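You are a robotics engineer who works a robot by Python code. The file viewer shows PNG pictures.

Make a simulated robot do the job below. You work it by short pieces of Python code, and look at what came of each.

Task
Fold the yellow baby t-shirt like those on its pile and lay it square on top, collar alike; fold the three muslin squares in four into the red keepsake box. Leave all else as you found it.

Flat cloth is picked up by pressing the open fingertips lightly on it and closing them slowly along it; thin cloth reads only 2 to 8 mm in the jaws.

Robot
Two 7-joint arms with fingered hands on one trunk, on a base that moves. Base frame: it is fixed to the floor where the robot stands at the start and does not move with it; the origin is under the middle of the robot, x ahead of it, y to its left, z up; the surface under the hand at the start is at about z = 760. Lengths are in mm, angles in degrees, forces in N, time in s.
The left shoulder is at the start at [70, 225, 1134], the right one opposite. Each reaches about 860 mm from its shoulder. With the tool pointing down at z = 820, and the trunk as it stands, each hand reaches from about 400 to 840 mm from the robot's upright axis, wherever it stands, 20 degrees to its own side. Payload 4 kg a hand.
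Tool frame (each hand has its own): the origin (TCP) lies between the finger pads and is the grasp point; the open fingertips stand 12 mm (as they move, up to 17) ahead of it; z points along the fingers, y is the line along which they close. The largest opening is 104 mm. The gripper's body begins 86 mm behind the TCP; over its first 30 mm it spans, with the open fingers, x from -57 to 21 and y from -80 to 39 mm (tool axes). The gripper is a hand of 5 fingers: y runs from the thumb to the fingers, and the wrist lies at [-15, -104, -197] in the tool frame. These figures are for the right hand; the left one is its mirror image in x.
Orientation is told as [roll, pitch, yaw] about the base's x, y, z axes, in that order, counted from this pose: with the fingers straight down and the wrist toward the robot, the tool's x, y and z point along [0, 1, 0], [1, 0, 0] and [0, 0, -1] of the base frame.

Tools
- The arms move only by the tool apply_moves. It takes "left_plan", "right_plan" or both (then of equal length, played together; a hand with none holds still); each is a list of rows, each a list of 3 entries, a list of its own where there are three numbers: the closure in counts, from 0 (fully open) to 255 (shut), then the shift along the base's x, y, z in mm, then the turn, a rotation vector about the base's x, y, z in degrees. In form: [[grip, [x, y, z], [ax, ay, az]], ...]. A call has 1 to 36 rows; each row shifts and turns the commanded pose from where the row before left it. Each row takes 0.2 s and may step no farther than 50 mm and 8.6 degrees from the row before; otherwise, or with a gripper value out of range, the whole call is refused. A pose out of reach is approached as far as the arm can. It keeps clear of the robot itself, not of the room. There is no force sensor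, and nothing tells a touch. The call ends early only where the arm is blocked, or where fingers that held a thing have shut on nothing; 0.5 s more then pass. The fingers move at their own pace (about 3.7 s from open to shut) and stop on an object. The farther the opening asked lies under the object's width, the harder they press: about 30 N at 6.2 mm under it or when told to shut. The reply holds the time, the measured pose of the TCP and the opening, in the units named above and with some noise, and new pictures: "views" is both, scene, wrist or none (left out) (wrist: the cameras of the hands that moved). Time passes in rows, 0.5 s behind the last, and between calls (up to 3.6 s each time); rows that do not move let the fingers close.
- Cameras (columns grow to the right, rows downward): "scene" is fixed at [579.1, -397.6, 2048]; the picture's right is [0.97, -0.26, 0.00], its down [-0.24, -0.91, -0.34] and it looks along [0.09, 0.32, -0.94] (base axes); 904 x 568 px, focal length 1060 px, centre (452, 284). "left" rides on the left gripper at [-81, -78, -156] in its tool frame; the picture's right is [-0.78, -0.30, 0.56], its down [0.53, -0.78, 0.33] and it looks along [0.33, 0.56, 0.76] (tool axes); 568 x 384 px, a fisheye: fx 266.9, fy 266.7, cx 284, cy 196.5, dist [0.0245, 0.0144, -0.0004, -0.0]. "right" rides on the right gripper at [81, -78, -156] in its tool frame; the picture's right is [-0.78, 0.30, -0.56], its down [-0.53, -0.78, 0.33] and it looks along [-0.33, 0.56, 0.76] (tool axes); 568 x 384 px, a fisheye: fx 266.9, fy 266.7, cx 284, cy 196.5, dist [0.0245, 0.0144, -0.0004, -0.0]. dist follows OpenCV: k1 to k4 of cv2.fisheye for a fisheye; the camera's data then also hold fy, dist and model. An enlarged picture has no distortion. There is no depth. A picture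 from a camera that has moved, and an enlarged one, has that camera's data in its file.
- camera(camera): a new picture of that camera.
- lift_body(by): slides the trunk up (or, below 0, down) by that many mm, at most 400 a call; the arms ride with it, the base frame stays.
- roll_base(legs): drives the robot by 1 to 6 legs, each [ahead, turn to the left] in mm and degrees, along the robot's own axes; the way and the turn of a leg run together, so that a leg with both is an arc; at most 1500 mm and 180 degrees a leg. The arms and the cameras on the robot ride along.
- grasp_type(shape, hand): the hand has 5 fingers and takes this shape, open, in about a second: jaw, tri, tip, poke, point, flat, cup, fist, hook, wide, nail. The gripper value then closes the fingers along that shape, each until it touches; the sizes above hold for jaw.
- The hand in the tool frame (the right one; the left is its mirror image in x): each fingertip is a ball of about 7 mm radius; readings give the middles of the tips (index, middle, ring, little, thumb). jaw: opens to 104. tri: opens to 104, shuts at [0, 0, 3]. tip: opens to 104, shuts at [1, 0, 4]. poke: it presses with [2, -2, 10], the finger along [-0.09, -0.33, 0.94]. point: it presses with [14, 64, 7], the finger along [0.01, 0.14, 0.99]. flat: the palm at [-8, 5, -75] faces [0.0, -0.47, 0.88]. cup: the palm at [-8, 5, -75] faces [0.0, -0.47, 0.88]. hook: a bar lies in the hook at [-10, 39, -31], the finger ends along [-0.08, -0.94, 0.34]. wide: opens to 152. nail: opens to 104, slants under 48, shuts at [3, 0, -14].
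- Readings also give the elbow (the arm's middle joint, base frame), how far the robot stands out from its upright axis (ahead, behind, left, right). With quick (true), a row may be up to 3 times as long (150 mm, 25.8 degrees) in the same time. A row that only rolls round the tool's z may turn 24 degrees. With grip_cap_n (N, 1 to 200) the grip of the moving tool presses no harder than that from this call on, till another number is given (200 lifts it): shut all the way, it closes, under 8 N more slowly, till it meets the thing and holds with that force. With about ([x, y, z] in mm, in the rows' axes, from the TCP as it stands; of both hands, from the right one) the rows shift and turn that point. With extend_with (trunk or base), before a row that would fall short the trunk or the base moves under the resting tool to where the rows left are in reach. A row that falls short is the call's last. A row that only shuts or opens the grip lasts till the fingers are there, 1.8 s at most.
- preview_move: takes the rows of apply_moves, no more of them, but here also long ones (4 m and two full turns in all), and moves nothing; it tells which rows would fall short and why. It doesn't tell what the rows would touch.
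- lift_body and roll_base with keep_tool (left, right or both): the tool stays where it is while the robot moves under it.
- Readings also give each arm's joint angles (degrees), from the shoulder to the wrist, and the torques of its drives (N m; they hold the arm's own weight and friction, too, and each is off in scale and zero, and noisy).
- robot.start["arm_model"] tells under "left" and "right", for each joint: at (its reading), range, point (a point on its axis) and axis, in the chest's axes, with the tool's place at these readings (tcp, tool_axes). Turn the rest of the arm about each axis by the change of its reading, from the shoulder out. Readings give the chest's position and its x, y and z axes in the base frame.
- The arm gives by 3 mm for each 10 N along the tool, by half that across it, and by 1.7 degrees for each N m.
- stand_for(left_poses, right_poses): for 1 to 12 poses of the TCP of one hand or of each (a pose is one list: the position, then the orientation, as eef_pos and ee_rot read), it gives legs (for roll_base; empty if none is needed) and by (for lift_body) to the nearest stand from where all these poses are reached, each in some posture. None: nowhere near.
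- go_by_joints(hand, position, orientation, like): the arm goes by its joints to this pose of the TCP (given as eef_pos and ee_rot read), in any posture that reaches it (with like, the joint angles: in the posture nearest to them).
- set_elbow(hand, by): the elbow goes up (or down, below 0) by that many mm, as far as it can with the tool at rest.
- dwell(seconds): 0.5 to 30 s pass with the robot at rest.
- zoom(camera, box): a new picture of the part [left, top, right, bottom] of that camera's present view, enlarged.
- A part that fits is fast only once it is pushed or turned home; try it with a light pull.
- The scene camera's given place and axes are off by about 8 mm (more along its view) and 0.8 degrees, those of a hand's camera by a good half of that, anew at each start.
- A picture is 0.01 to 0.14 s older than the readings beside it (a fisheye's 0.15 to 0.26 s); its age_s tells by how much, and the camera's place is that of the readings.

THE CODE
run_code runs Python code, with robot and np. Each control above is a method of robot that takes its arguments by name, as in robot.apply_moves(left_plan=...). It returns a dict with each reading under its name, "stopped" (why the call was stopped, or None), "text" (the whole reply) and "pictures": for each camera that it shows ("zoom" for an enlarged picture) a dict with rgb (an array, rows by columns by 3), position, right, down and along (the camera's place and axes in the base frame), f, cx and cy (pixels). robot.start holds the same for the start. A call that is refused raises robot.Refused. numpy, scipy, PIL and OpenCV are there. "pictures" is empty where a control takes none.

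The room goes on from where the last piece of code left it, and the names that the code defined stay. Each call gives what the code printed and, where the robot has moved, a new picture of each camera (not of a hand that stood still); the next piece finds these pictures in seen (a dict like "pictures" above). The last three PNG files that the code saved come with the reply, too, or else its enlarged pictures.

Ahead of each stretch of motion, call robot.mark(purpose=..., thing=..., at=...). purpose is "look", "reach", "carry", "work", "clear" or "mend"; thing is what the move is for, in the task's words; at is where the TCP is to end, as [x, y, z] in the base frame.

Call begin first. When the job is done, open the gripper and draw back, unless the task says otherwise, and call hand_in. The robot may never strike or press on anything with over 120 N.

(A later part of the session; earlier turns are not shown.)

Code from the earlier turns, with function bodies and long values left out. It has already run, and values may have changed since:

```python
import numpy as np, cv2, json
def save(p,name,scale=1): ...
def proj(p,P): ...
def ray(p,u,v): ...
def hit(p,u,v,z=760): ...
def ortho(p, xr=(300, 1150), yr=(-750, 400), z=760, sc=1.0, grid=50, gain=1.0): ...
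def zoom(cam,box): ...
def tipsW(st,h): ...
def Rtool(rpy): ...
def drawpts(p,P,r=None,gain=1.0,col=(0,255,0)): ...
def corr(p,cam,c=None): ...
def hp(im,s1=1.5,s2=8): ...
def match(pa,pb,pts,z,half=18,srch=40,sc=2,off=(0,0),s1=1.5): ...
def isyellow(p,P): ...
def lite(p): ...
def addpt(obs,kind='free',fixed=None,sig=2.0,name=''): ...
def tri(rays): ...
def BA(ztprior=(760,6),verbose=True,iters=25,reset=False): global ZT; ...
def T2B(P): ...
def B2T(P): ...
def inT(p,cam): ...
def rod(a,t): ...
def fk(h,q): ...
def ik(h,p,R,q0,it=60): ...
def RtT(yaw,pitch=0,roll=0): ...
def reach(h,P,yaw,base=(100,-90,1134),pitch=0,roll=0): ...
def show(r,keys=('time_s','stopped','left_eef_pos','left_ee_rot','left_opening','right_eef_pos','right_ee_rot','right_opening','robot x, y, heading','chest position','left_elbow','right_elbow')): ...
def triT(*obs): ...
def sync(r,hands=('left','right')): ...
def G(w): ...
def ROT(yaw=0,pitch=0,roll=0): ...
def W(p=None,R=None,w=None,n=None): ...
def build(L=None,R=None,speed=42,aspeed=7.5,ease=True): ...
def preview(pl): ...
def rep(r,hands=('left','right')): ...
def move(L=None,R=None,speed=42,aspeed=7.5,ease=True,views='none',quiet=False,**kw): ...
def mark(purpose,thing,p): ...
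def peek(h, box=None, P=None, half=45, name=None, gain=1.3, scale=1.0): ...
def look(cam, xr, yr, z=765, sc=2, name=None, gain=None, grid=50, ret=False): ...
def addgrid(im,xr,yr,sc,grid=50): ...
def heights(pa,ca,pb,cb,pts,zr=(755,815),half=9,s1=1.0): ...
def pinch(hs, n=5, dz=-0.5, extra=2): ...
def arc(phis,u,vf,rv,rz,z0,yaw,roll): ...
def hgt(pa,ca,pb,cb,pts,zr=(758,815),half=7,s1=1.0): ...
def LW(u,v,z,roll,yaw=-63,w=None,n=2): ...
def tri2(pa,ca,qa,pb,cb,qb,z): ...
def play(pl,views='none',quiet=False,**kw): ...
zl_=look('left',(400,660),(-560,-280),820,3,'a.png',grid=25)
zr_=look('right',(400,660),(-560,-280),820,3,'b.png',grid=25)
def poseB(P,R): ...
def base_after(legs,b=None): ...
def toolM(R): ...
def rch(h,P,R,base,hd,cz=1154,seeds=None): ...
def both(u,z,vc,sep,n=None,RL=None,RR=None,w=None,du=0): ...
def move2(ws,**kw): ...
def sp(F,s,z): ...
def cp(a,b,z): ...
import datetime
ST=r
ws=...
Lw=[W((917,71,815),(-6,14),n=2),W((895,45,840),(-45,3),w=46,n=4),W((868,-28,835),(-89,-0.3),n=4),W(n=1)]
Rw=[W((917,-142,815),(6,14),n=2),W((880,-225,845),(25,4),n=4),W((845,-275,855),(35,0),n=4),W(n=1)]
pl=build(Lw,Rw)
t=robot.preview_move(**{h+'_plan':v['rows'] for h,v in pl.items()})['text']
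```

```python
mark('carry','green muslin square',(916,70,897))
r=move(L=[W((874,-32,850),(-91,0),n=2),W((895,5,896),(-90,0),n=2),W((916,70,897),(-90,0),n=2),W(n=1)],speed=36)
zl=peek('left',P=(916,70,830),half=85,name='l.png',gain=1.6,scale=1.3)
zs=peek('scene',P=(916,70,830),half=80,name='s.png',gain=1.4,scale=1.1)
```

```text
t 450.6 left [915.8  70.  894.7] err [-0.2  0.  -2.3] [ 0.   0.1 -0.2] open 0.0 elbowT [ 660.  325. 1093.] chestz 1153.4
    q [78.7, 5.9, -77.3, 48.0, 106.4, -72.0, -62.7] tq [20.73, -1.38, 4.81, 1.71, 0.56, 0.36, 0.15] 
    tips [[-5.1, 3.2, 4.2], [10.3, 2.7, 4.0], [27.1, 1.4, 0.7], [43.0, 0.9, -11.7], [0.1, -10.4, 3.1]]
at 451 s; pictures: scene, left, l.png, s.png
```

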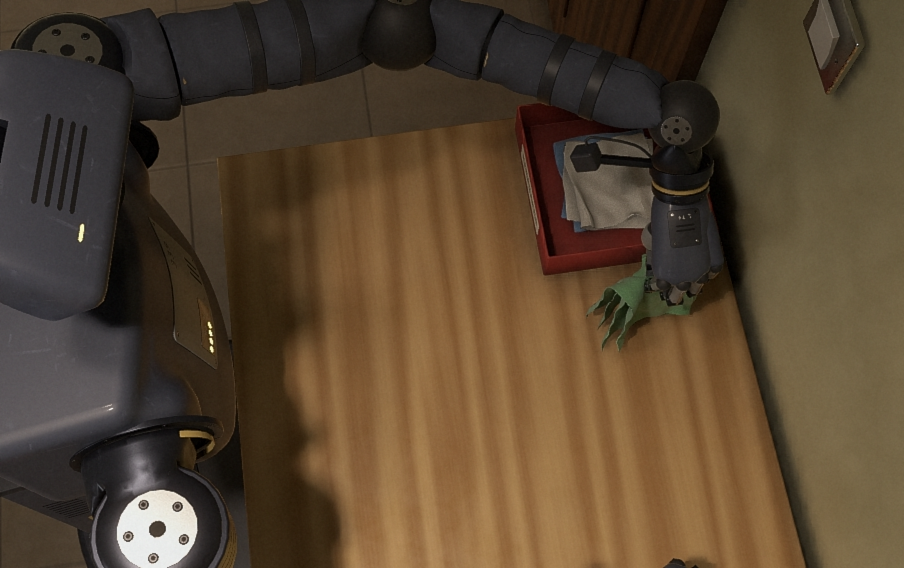

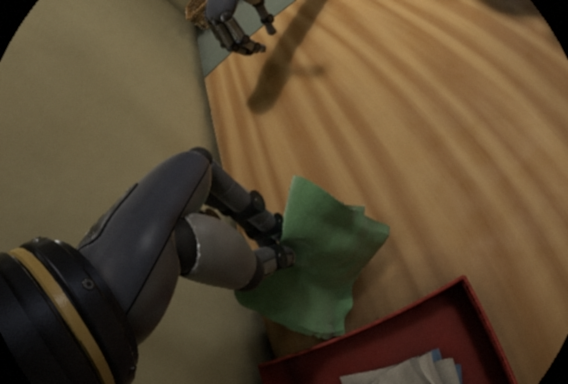

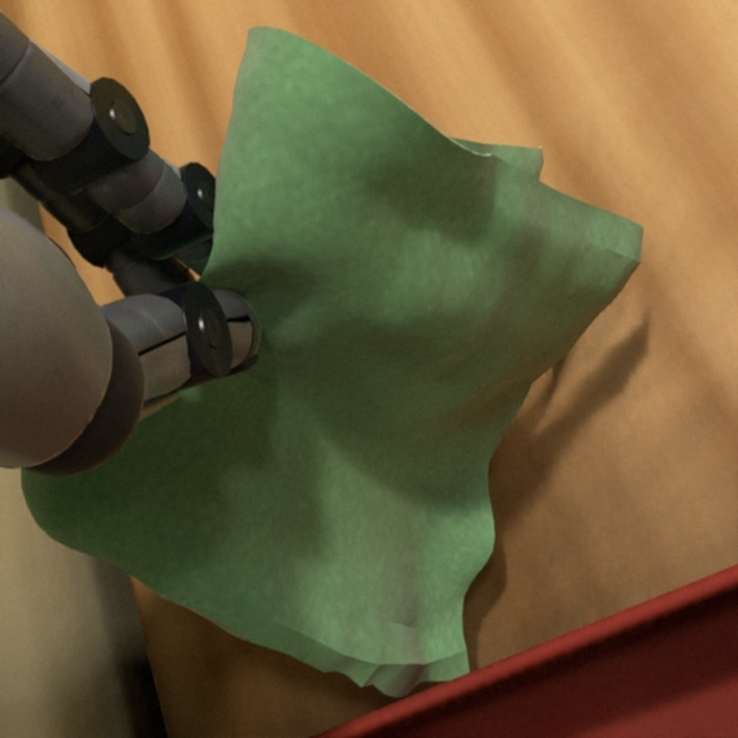

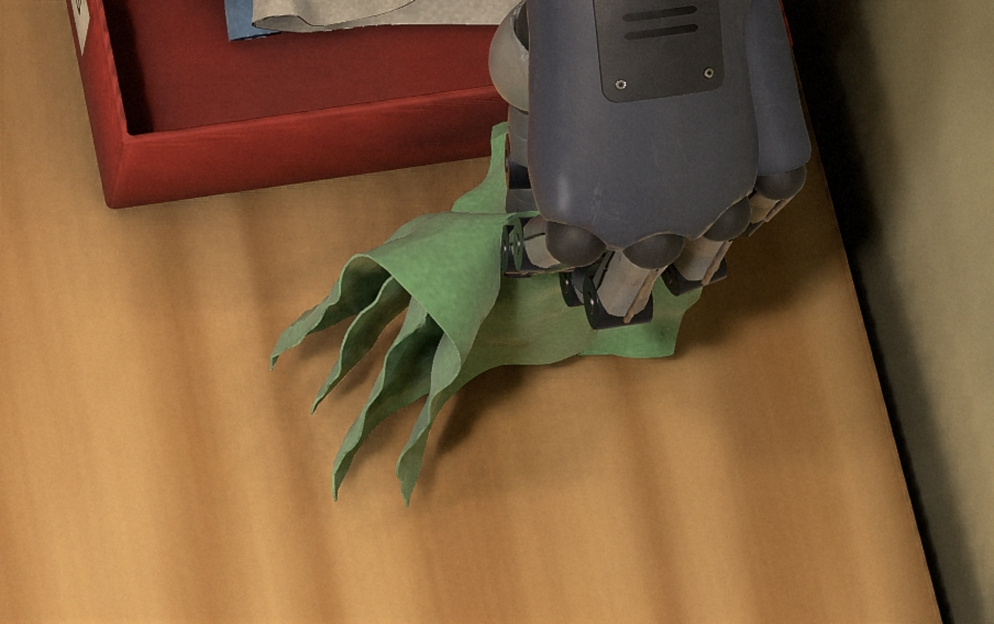

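```python
mark('carry','green muslin square',(916,292,809))
pl=build(L=[W((916,110,886)),W((916,155,872)),W((916,205,858)),W((916,255,833)),W((916,292,810)),W(n=1)],speed=28)
t=robot.preview_move(**{h+'_plan':v['rows'] for h,v in pl.items()})['text']; print(t[:100])
if t.startswith('every'):
    r=play(pl)
    look('left',(800,1040),(130,380),785,3,'l.png',gain=1.7); look('scene',(800,1040),(130,380),785,3,'s.png')
```

```text
every row is in reach
left fingertips at the last pose, as now bent (base frame): [[937.0, 181.0, 80
t 453.6 left [915.4 291.5 807.9] err [-0.6 -0.5 -2.1] [ 0.   0.1 -0.2] open 0.0 elbowT [ 626.  403. 1060.] chestz 1153.4
    q [71.9, 20.4, -75.1, 34.5, 111.1, -79.9, -91.8] tq [19.97, 1.13, 3.73, 2.1, 0.58, 0.12, 0.18] 
    tips [[-5.1, 3.2, 4.2], [10.3, 2.7, 4.0], [27.1, 1.4, 0.7], [43.0, 0.9, -11.7], [0.1, -10.4, 3.1]]
at 454 s; pictures: scene, left, l.png, s.png
```

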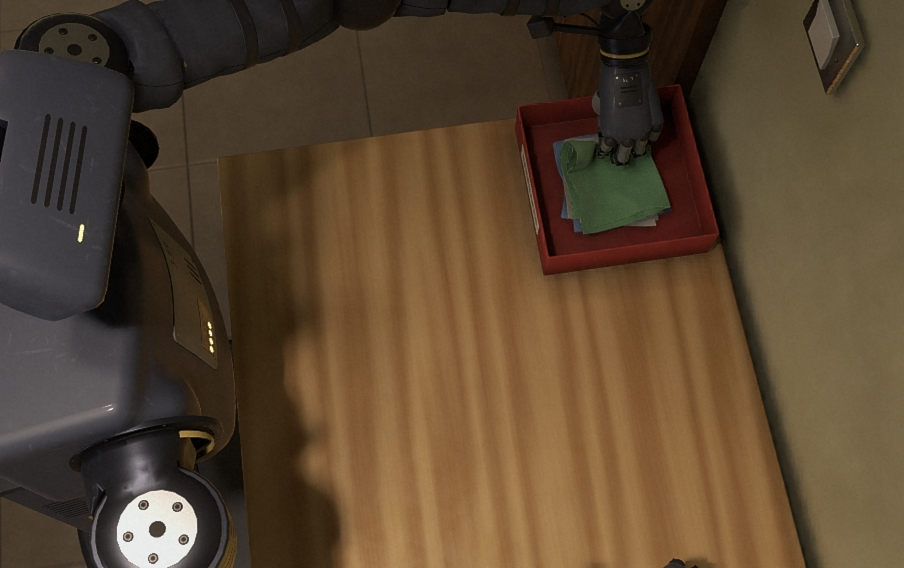

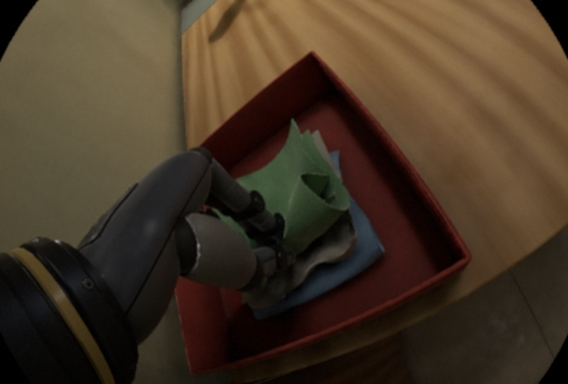

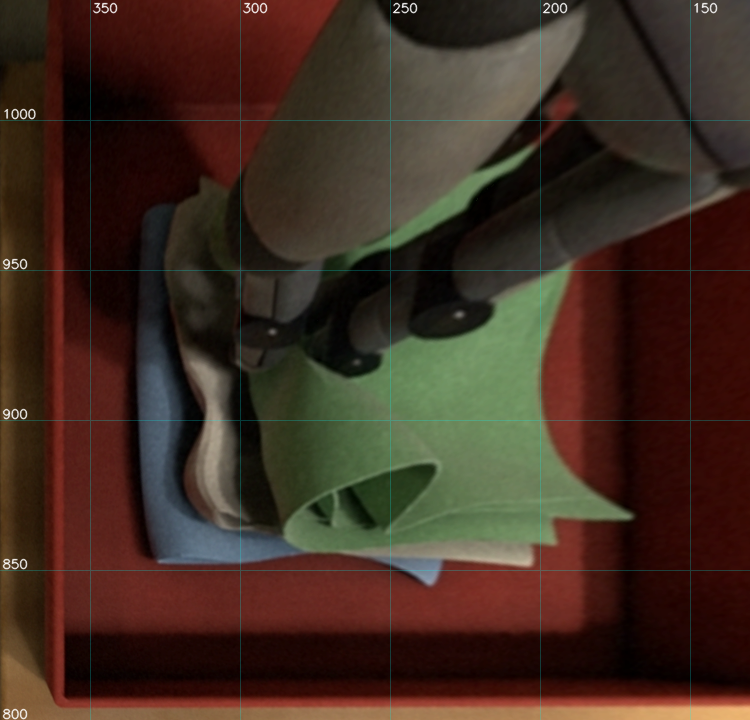

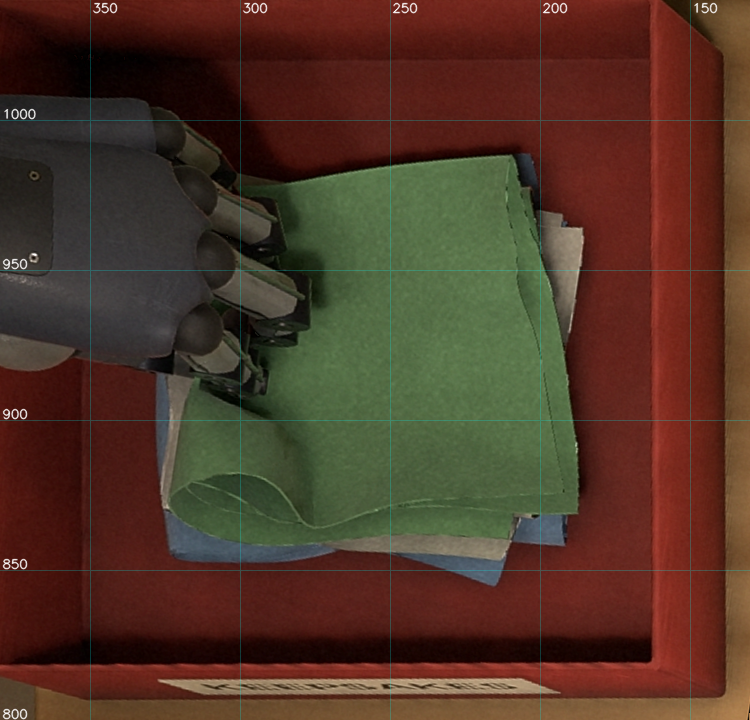

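```python
mark('clear','green muslin square',(905,250,880))
r=move(L=[W((916,299,805),n=1),W(w=30,n=1)],quiet=True,ease=False)
print(ST['left_opening'])
r=move(L=[W((916,303,826),n=2),W((915,300,860),n=2),W((895,255,885),(-86,0),n=2),W(n=2)])
zl=look('left',(800,1040),(130,380),795,3,'l.png',gain=1.7); zs=look('scene',(800,1040),(130,380),795,3,'s.png')
```

```text
30.4
t 456.7 left [894.9 254.6 883.2] err [-0.1 -0.4 -1.8] [-0.1 -0.  -0. ] open 30.7 elbowT [ 605.  450. 1086.] chestz 1153.7
    q [75.8, 29.6, -75.6, 59.7, 110.3, -75.6, -70.2] tq [19.42, 0.22, 5.32, 1.84, 0.61, 0.38, 0.16] 
    tips [[-6.1, 21.5, 4.2], [10.9, 22.8, 3.4], [27.9, 24.0, 0.3], [41.7, 25.8, -12.2], [0.1, -22.5, 3.8]]
at 457 s; pictures: scene, left, l.png, s.png
```

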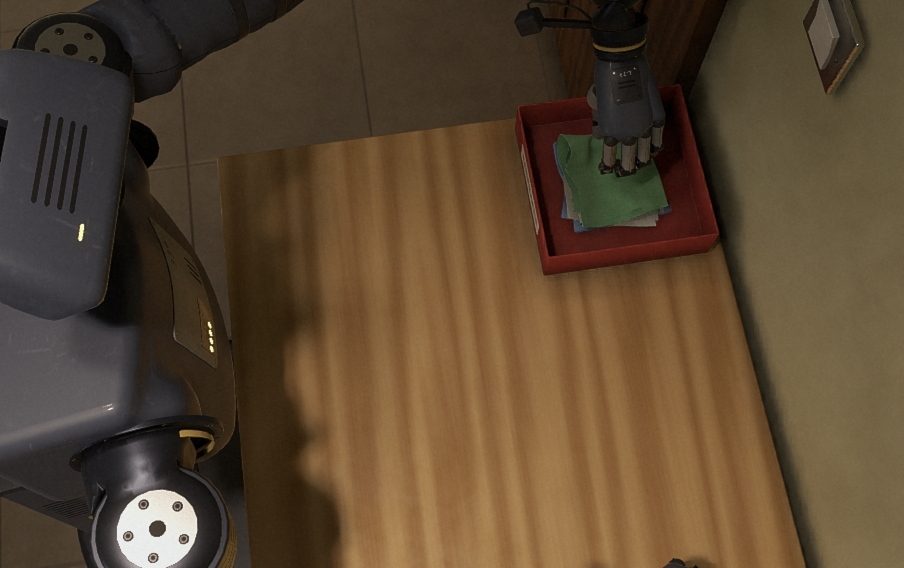

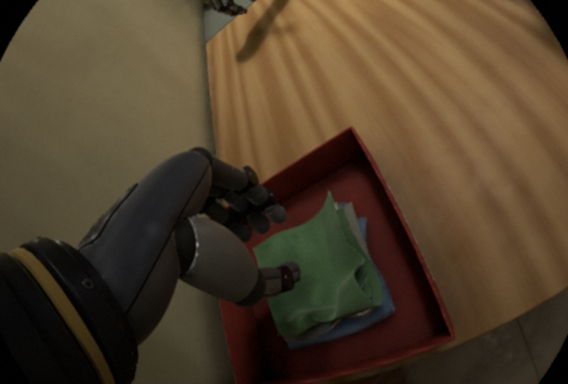

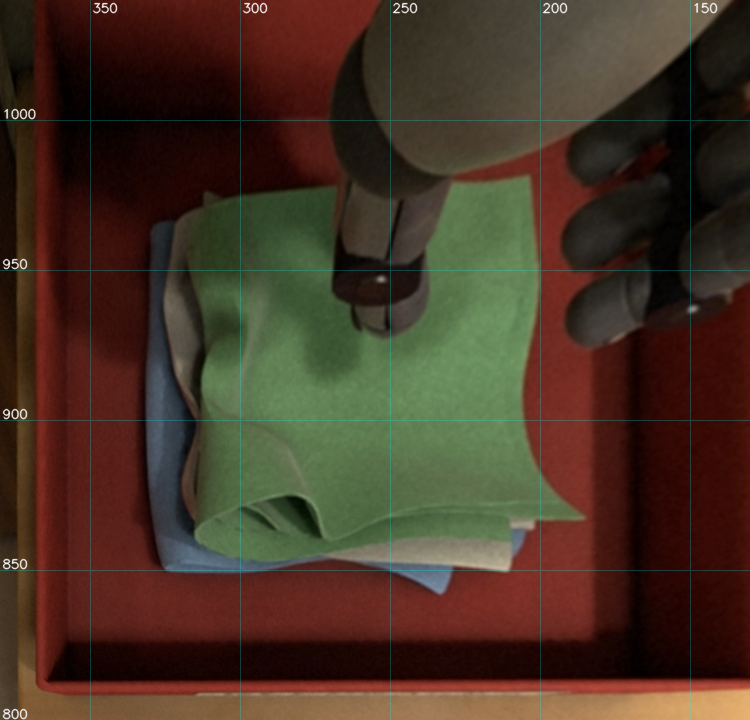

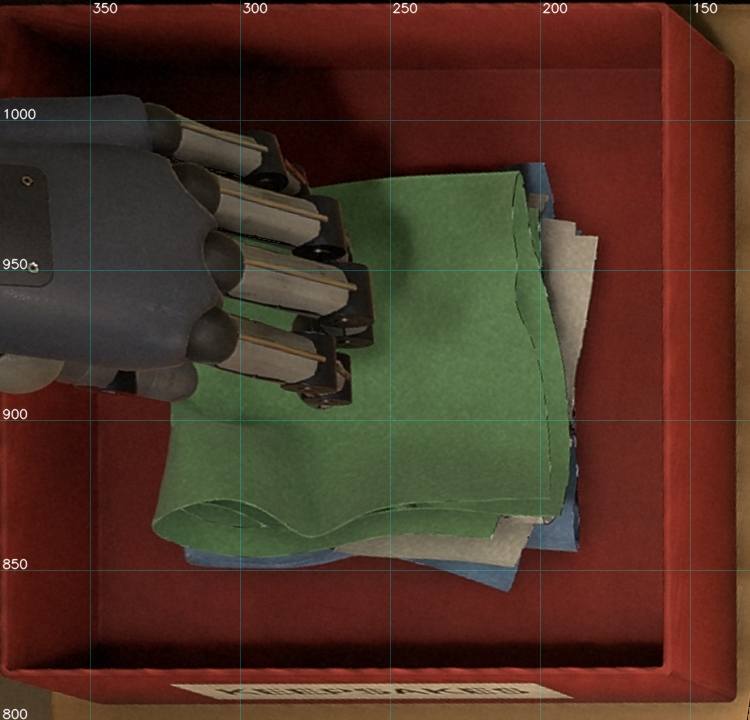

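```python
zl=peek('left',P=(915,265,800),half=80,name='l.png',gain=2.1,scale=1.6)
zs=peek('scene',P=(915,265,800),half=58,name='s.png',gain=1.6,scale=1.2)
for v in (312,300,288,270,245,220,208):
    print(v,[(x,z,c) for x,y,z,c in hgt(zl,'left',zs,'scene',[(u,v) for u in range(868,976,13)],zr=(775,835),half=6) if c>0.55])
```

```text
312 [(894, 815.5, 0.62), (907, 832.5, 0.58), (920, 800.5, 0.62), (933, 776.0, 0.68)]
300 [(868, 795.0, 0.65), (881, 820.5, 0.67), (894, 794.0, 0.77), (907, 819.0, 0.57), (920, 801.5, 0.64), (933, 798.0, 0.65)]
288 [(868, 823.0, 0.66), (894, 795.5, 0.6), (920, 817.5, 0.6), (933, 778.0, 0.67), (959, 831.0, 0.67), (972, 797.5, 0.56)]
270 [(933, 834.5, 0.64)]
245 [(868, 810.0, 0.65), (933, 818.0, 0.75), (946, 799.0, 0.6)]
220 [(868, 793.5, 0.56), (881, 779.0, 0.75), (972, 796.0, 0.62)]
208 [(868, 795.5, 0.78), (881, 781.5, 0.7), (946, 802.5, 0.72), (959, 795.0, 0.74), (972, 797.5, 0.85)]
at 457 s; pictures: l.png, s.png
```

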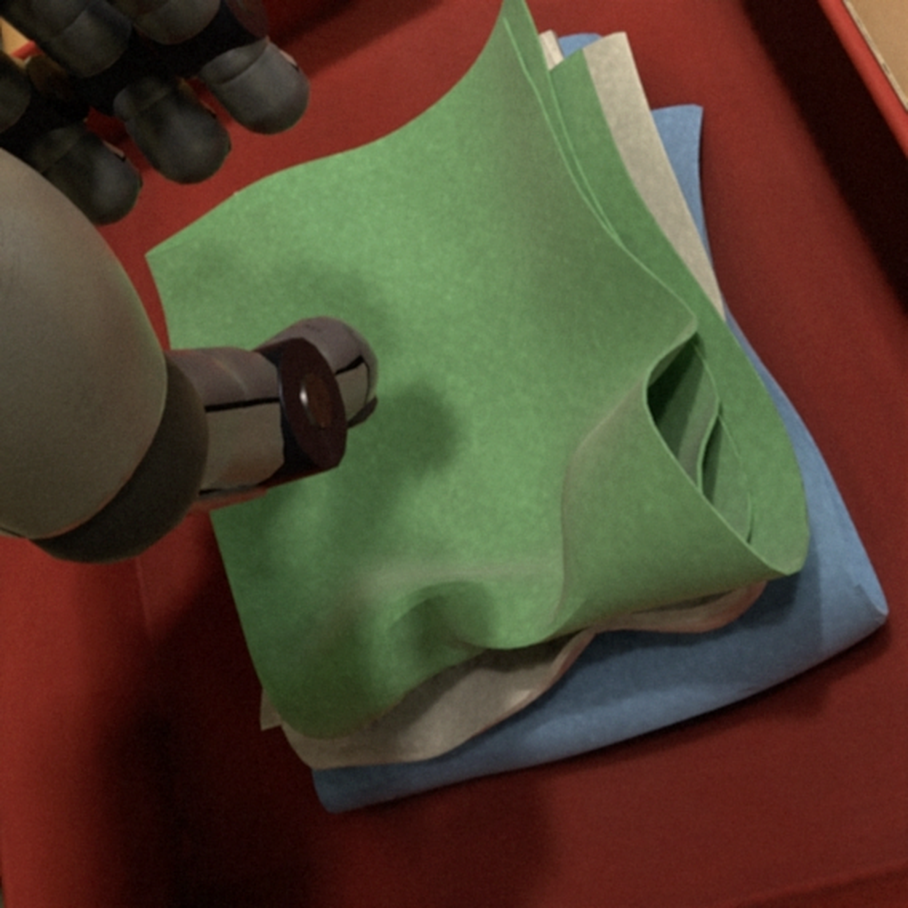

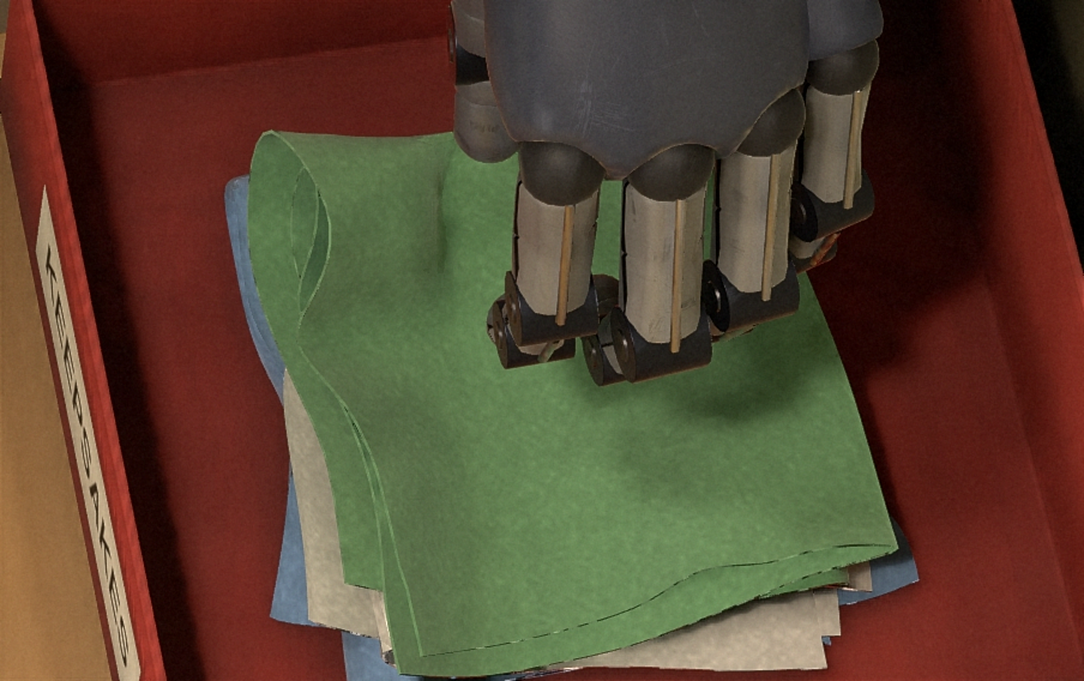

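```python
mark('work','green muslin square',(878,301,792))
r=move(L=[W((880,292,850),(-90,0),w=0,n=7),W((878,294,825),n=2),W((878,301,792),n=3),W(n=3)])
r=move(L=[W((878,301,835),n=3),W((905,285,862),n=2),W(n=2)])
zl=peek('left',P=(915,265,800),half=95,name='l.png',gain=2.1,scale=1.6)
zs=peek('scene',P=(915,265,800),half=58,name='s.png',gain=1.6,scale=1.2)
```

```text
t 459.8 left [878.3 300.5 790.3] err [ 0.3 -0.5 -1.7] [-0.1 -0.1  0.2] open 0.0 elbowT [ 591.  451. 1046.] chestz 1152.5
    q [68.0, 30.3, -76.2, 51.6, 111.3, -74.6, -86.2] tq [18.42, 1.95, 4.72, 1.78, 0.57, 0.06, 0.16] 
    tips [[-6.3, 2.8, 4.5], [9.5, 1.2, 3.2], [27.4, 0.0, -0.1], [42.3, 2.7, -11.5], [-0.4, -0.6, 1.6]]
t 461.7 left [905.2 284.8 860.7] err [ 0.2 -0.2 -1.3] [-0.1 -0.1  0.2] open 0.0 elbowT [ 613.  436. 1077.] chestz 1152.5
    q [74.6, 26.6, -74.1, 48.4, 110.6, -80.6, -81.9] tq [19.2, 1.19, 4.95, 1.96, 0.68, 0.19, 0.13] 
    tips [[-8.2, 2.6, 3.8], [12.1, 1.5, 3.8], [28.3, 3.8, -0.1], [42.6, 6.2, -12.5], [1.4, 0.3, -0.7]]
at 462 s; pictures: scene, left, l.png, s.png
```

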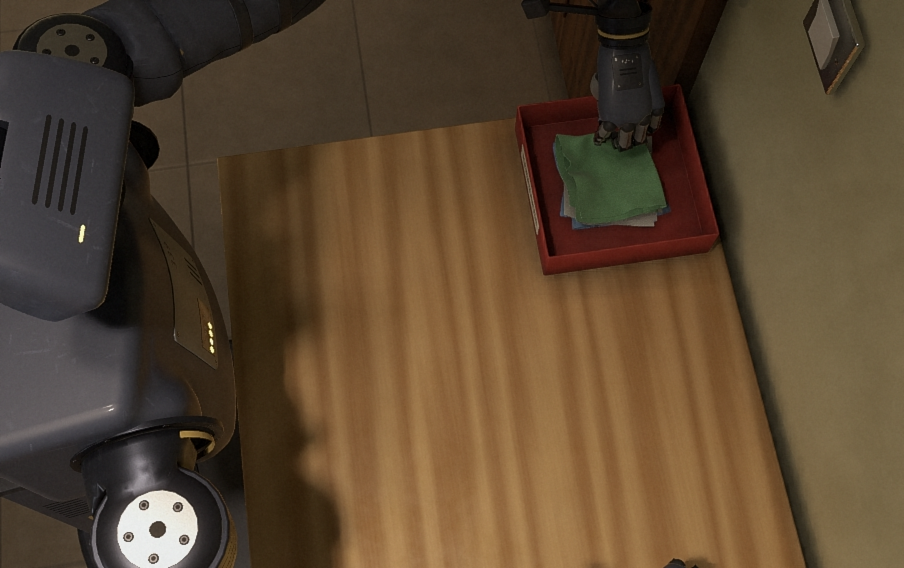

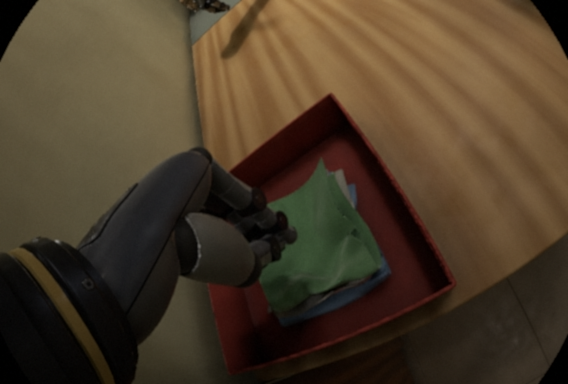

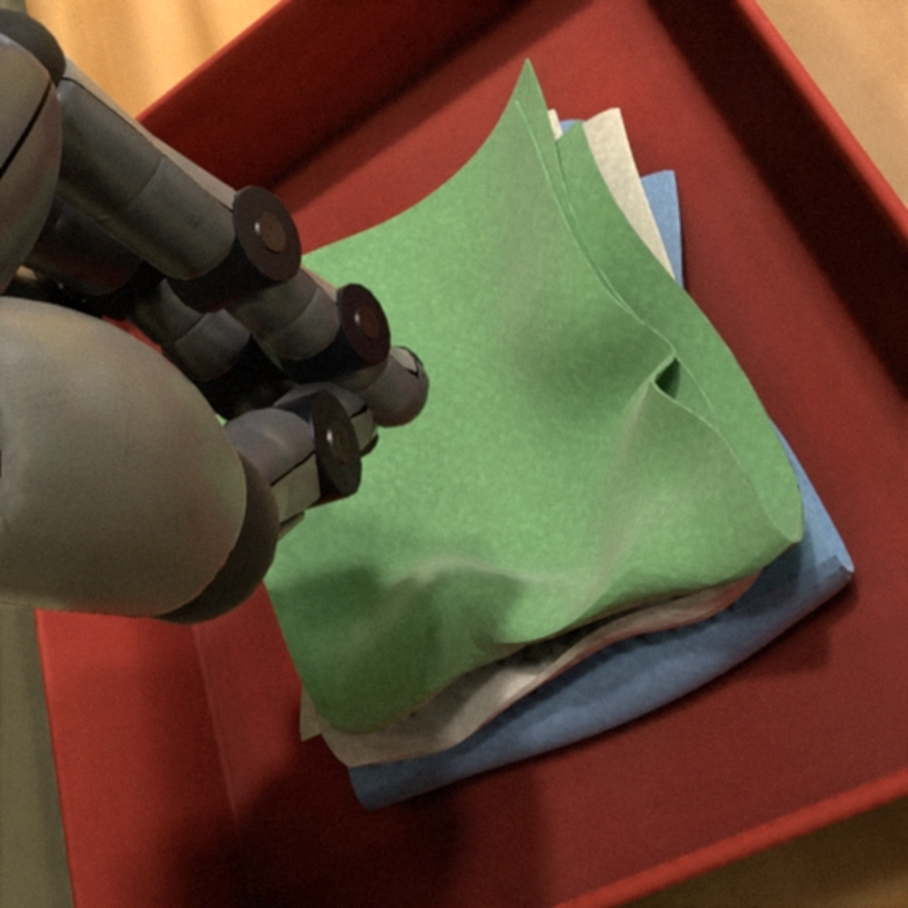

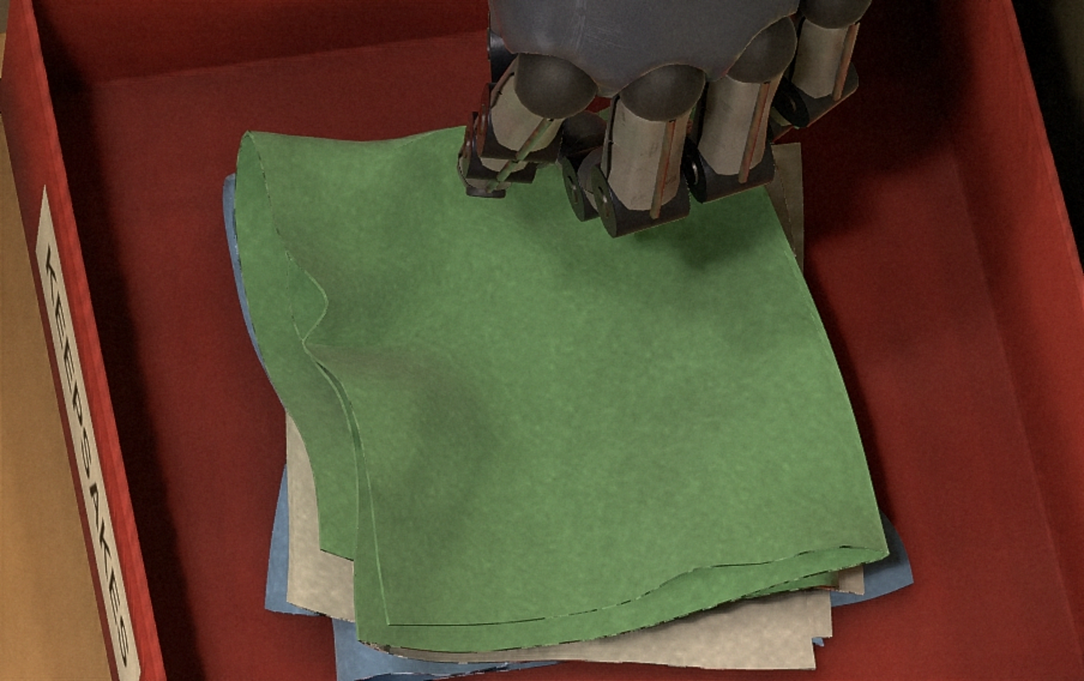

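```python
L_=lambda x,y:('left',zl,(x/1.6,y/1.6)); S_=lambda x,y:('scene',zs,(x/1.2,y/1.2))
for nm,a,b in [('near fold',(796,543),(247,131)),('wave',(654,381),(327,300)),('valley',(675,352),(303,345)),('top corner',(516,99),(388,625)),('2nd corner',(527,60),(357,638)),('low corner',(582,121),(320,548)),('white',(620,109),(288,597)),('blue',(675,171),(265,609))]:
    print(nm,triT(L_(*a),S_(*b)))
for v in (312,300,288,270):
    print(v,[(x,z,c) for x,y,z,c in hgt(zl,'left',zs,'scene',[(u,v) for u in range(868,976,13)],zr=(775,835),half=7) if c>0.5])
```

```text
near fold (array([856.7, 323.6, 806.8]), array([0.8, 0.8]))
wave (array([867.8, 282.6, 800.4]), array([0.9, 0.9]))
valley (array([862.4, 276.2, 792.4]), array([0.5, 0.5]))
top corner (array([866.6, 203. , 799.9]), array([0.7, 0.7]))
2nd corner (array([858.6, 198.9, 804.7]), array([0.4, 0.4]))
low corner (array([854.5, 221.7, 803.7]), array([0.7, 0.7]))
white (array([847.5, 216.5, 791.3]), array([0.9, 0.9]))
blue (array([846.5, 224.9, 766.8]), array([0.8, 0.8]))
312 [(868, 802.0, 0.59), (881, 806.0, 0.74), (894, 804.0, 0.77), (920, 833.5, 0.51)]
300 [(868, 800.0, 0.53), (907, 797.0, 0.57), (959, 788.5, 0.55)]
288 [(933, 795.5, 0.69), (946, 788.0, 0.64)]
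270 [(920, 777.0, 0.55)]
at 462 s; pictures: none, as the robot has not moved
```

```python
mark('clear','muslin squares',(715,170,915))
Lw=[W((880,265,895),(-90,0),w=104,n=2),W((715,170,915),(-88,0),n=6),W(n=1)]
Rw=[W((835,-272,872),(33,0),w=104,n=2),W((775,-255,915),(28,0),n=6),W(n=1)]
pl=build(Lw,Rw)
t=robot.preview_move(**{h+'_plan':v['rows'] for h,v in pl.items()})['text']; print(t[:120])
if t.startswith('every'):
    r=play(pl)
    zl=peek('left',P=(525,-430,820),half=45,name='l.png',gain=1.6,scale=1.6)
    zs=look('scene',(800,1040),(130,380),795,3.4,'s.png',gain=1.6)
```

```text
every row is in reach
left fingertips at the last pose, as now bent (base frame): [[721.0, 83.0, 909.0], [741.0, 83.0, 9
t 463.7 left [714.9 169.7 912.9] err [-0.1 -0.3 -2.1] [ 0.2 -0.2 -0.1] open 94.2 elbowT [ 538.  522. 1092.] chestz 1153.2
    q [74.2, 46.6, -78.4, 112.8, 100.5, -63.1, -35.8] tq [13.89, 0.61, 6.63, 0.69, 0.47, 0.56, 0.06] 
    tips [[-5.8, 58.2, 2.7], [10.6, 59.4, 4.2], [26.5, 58.2, 0.3], [43.0, 57.3, -19.0], [0.2, -60.4, 1.3]]
t 463.7 right [ 775.2 -254.6  914.9] err [ 0.2  0.4 -0.1] [-0.  -0.1  0.1] open 98.3 elbowT [ 448. -509. 1151.] chestz 1153.2
    q [87.2, 94.0, -95.8, 127.7, 73.2, -47.4, 19.2] tq [6.86, 0.73, 8.83, -0.39, 0.01, 0.62, -0.18] 
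    tips [[5.7, 57.1, 3.0], [-11.1, 59.7, 4.2], [-27.7, 60.2, 0.1], [-42.8, 57.4, -19.4], [-0.3, -60.4, 2.2]]
at 464 s; pictures: scene, right, left, l.png, s.png
```

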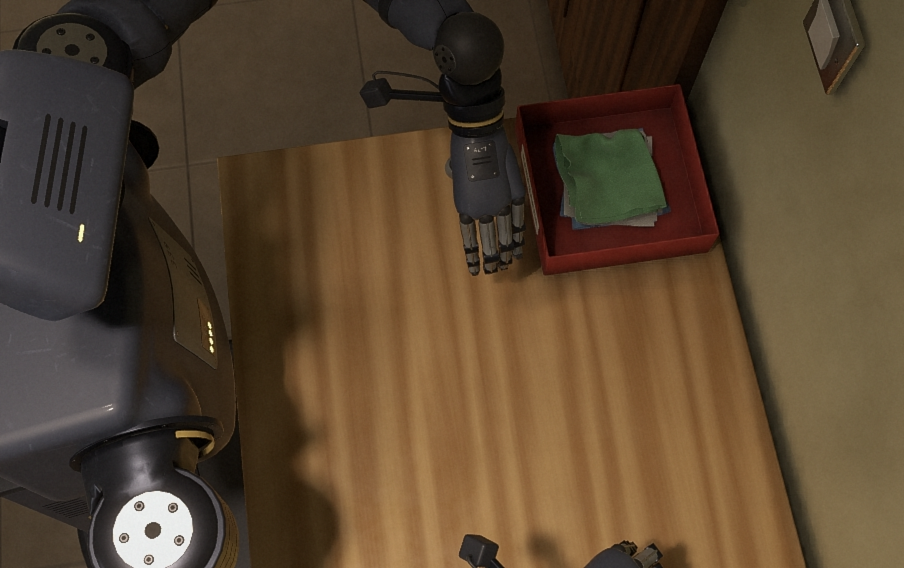

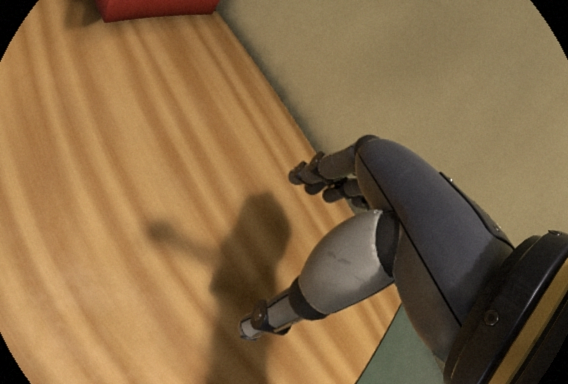

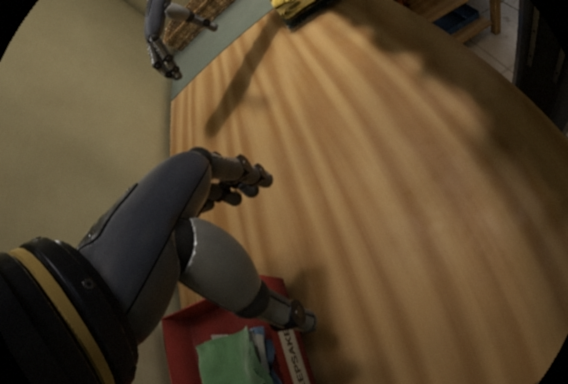

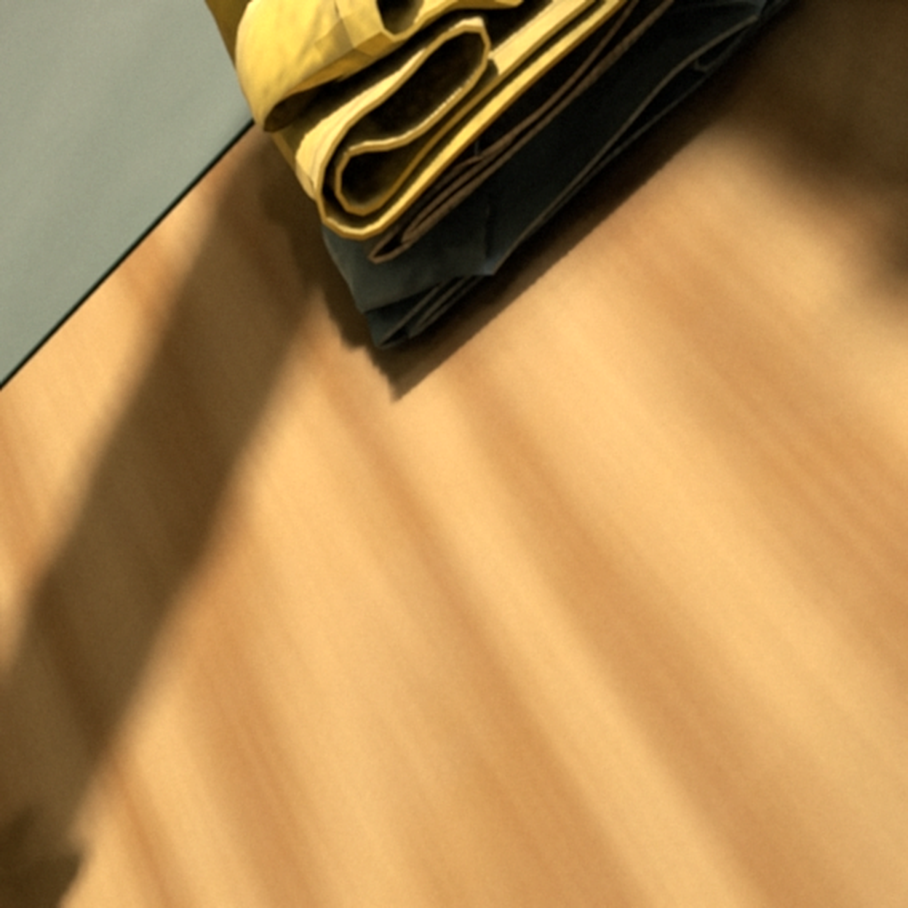

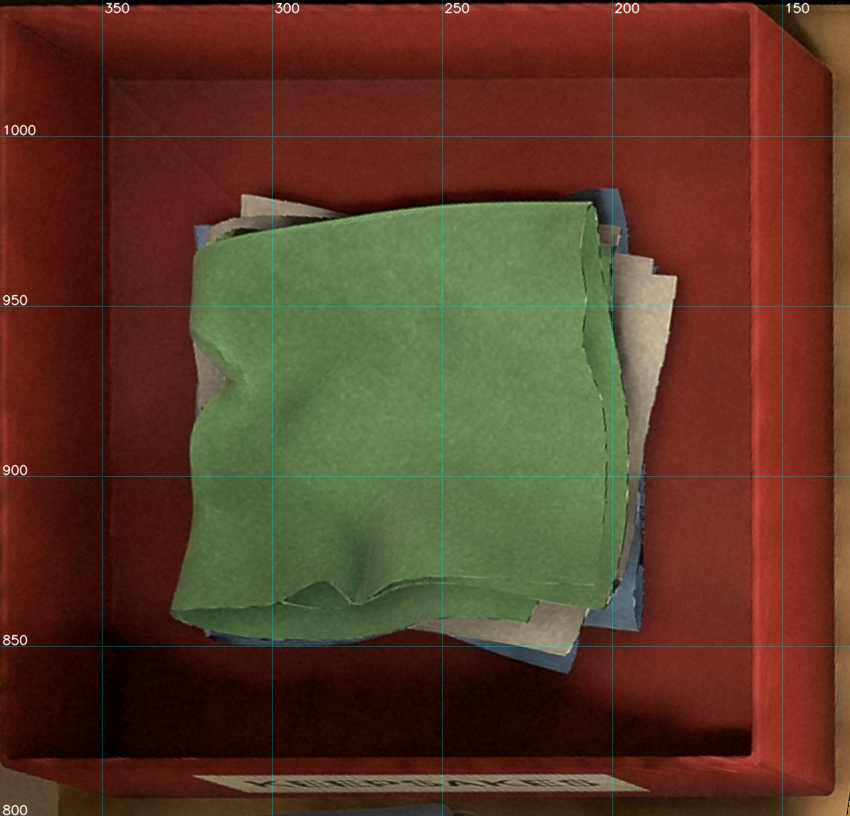

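```python
a=robot.start['pictures']['scene']['rgb']; b=robot.camera(camera='scene')['pictures']['scene']['rgb']
save(np.clip(np.vstack([a[:300,480:],b[:300,480:]])*1.5,0,255),'s.png',1.8)
pc_=inT(zl,'left')
print('pile bottom corner',np.round(hit(pc_,385/1.6,348/1.6,765)))
print('shirt hem corner',np.round(hit(pc_,345/1.6,238/1.6,795)))
for k in ('zl_','zr_','baseR','pc','zl_prev'):
    print(k,globals()[k]['rgb'].shape)
save(np.clip(np.hstack([zl_['rgb']*1.3,zr_['rgb']*1.0]),0,255),'r.png',1.2)
```

```text
pile bottom corner [ 610. -365.  765.]
shirt hem corner [ 604. -365.  795.]
zl_ (568, 568, 3)
zr_ (568, 568, 3)
baseR (568, 568, 3)
pc (568, 568, 3)
zl_prev (568, 568, 3)
at 466 s; pictures: s.png, r.png
```

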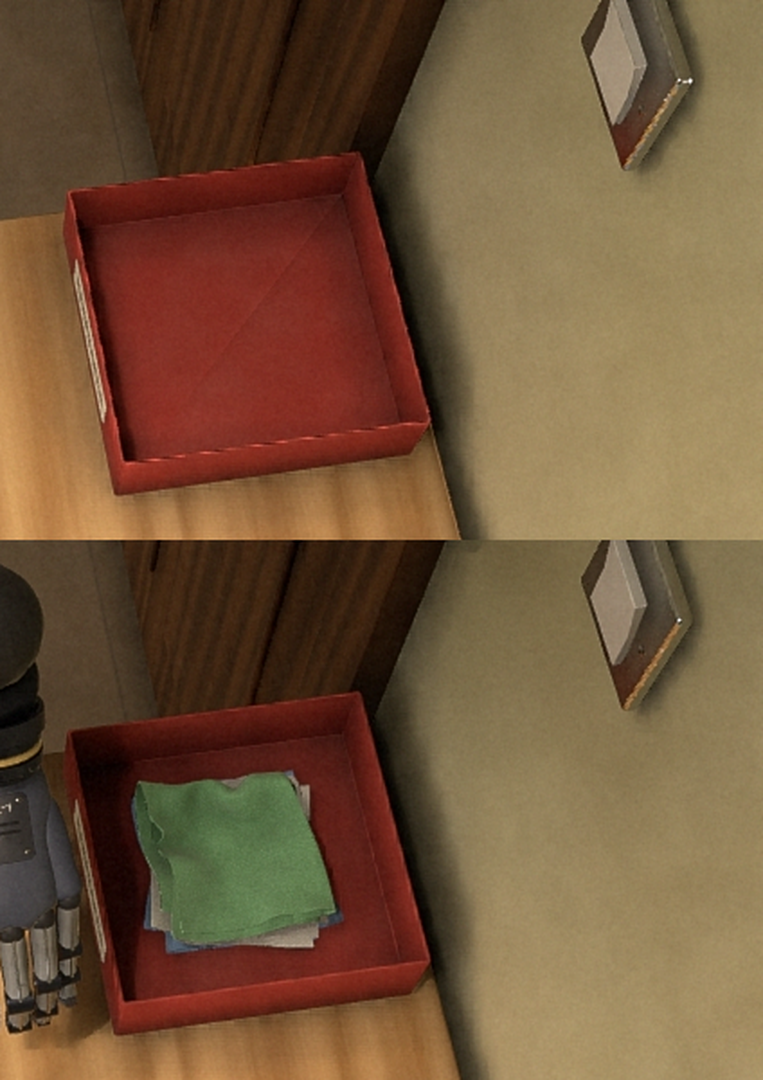

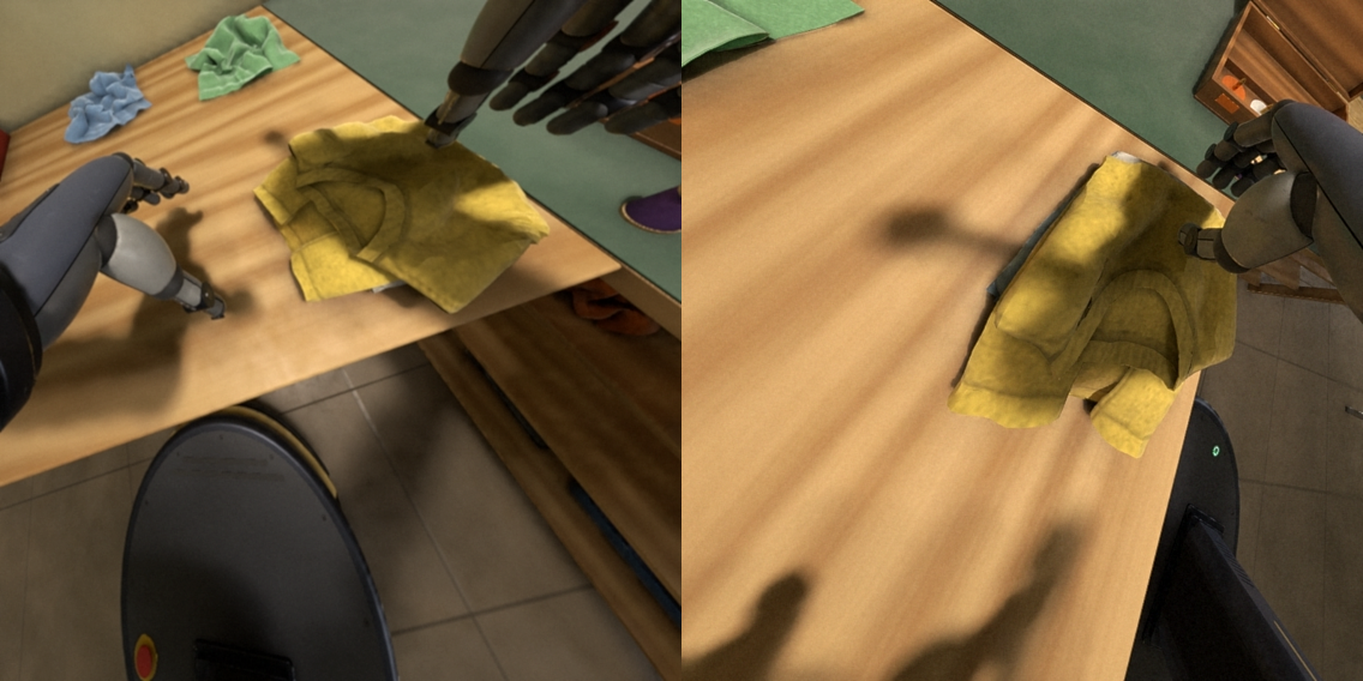

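```python
ims=[np.clip(globals()[k]['rgb']*g,0,255) for k,g in (('pc',1.3),('zg',1.3),('zl2',1.3),('zt',1.3))]
save(np.vstack([np.hstack(ims[:2]),np.hstack(ims[2:])]),'r.png',1.0)
import glob,os
for f in sorted(glob.glob('*.png'),key=os.path.getmtime)[-40:]: print(f,datetime.datetime.utcfromtimestamp(os.path.getmtime(f)))
```

```text
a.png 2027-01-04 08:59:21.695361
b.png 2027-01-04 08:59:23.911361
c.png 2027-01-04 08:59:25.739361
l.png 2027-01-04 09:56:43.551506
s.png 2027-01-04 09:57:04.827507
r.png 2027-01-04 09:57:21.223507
at 466 s; pictures: r.png
```

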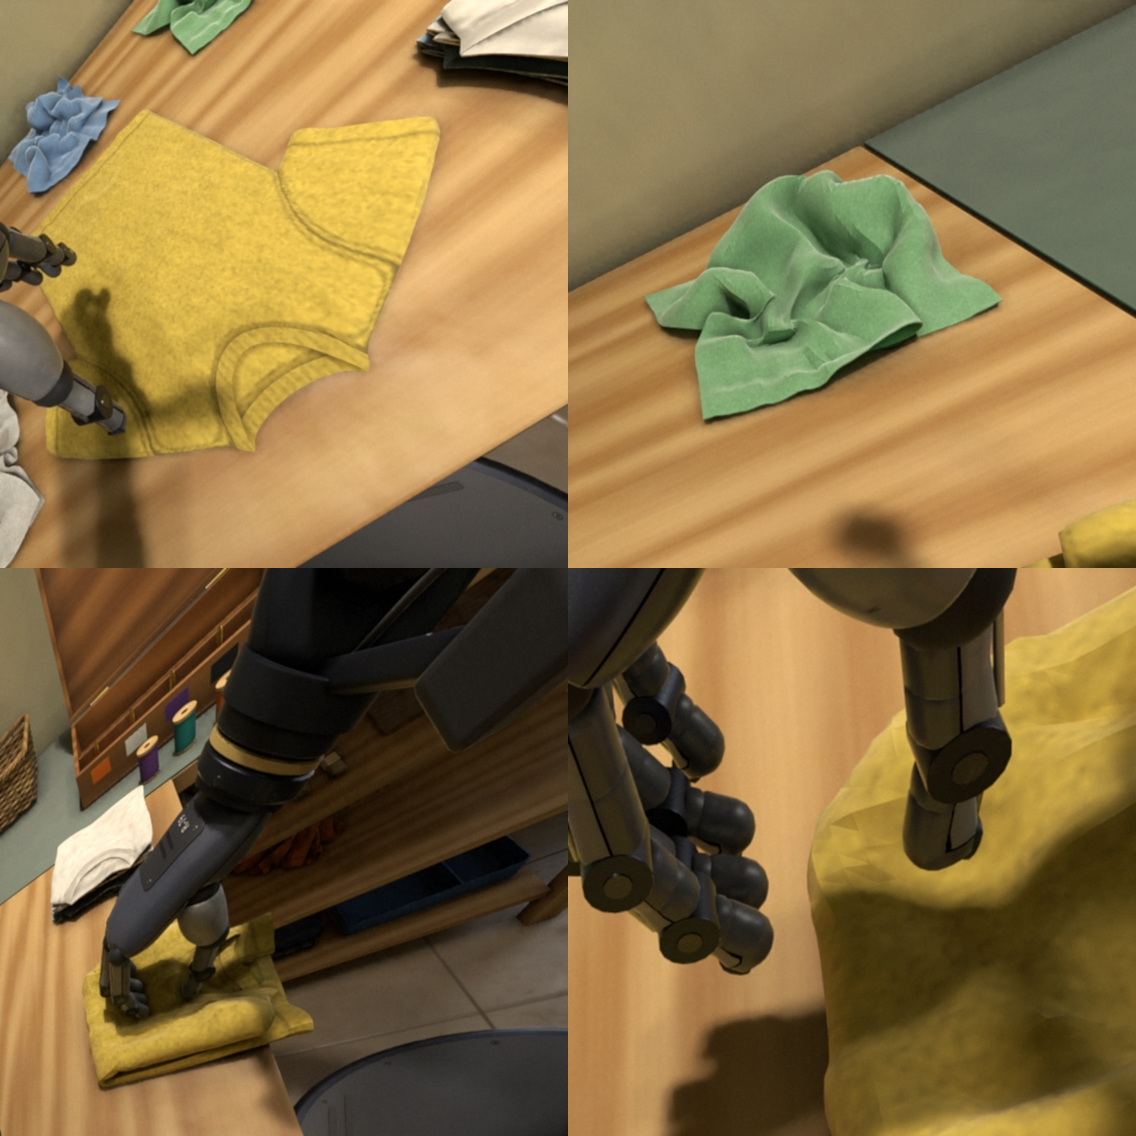

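```python
mark('look','yellow baby t-shirt on its pile',(640,-50,1000))
pl=build(L=[W((640,-50,1000),(-96,-8),n=6),W(n=1)])
t=robot.preview_move(**{h+'_plan':v['rows'] for h,v in pl.items()})['text']; print(t[:160])
if t.startswith('every'):
    r=play(pl)
    zl=peek('left',P=(525,-430,815),half=70,name='l.png',gain=1.5,scale=1.7)
    look('left',(400,660),(-560,-300),825,3.2,'r.png',gain=1.5)
```

```text
every row is in reach
left fingertips at the last pose, as now bent (base frame): [[611.0, -179.0, 1004.0], [627.0, -184.0, 1003.0], [643.0, -187.0, 1007.0], [6
t 468.8 left [639.4 -50.7 998.3] err [-0.6 -0.7 -1.7] [0.1 0.1 0.1] open 94.2 elbowT [ 647.  382. 1116.] chestz 1152.4
    q [82.8, 16.0, -78.0, 115.0, 92.9, -57.3, -6.8] tq [13.8, -0.33, 6.43, 0.33, 0.14, 0.93, 0.08] 
    tips [[-5.8, 58.2, 2.7], [10.6, 59.4, 4.2], [26.5, 58.2, 0.3], [43.0, 57.3, -19.0], [0.2, -60.4, 1.3]]
at 470 s; pictures: scene, left, l.png, r.png
```

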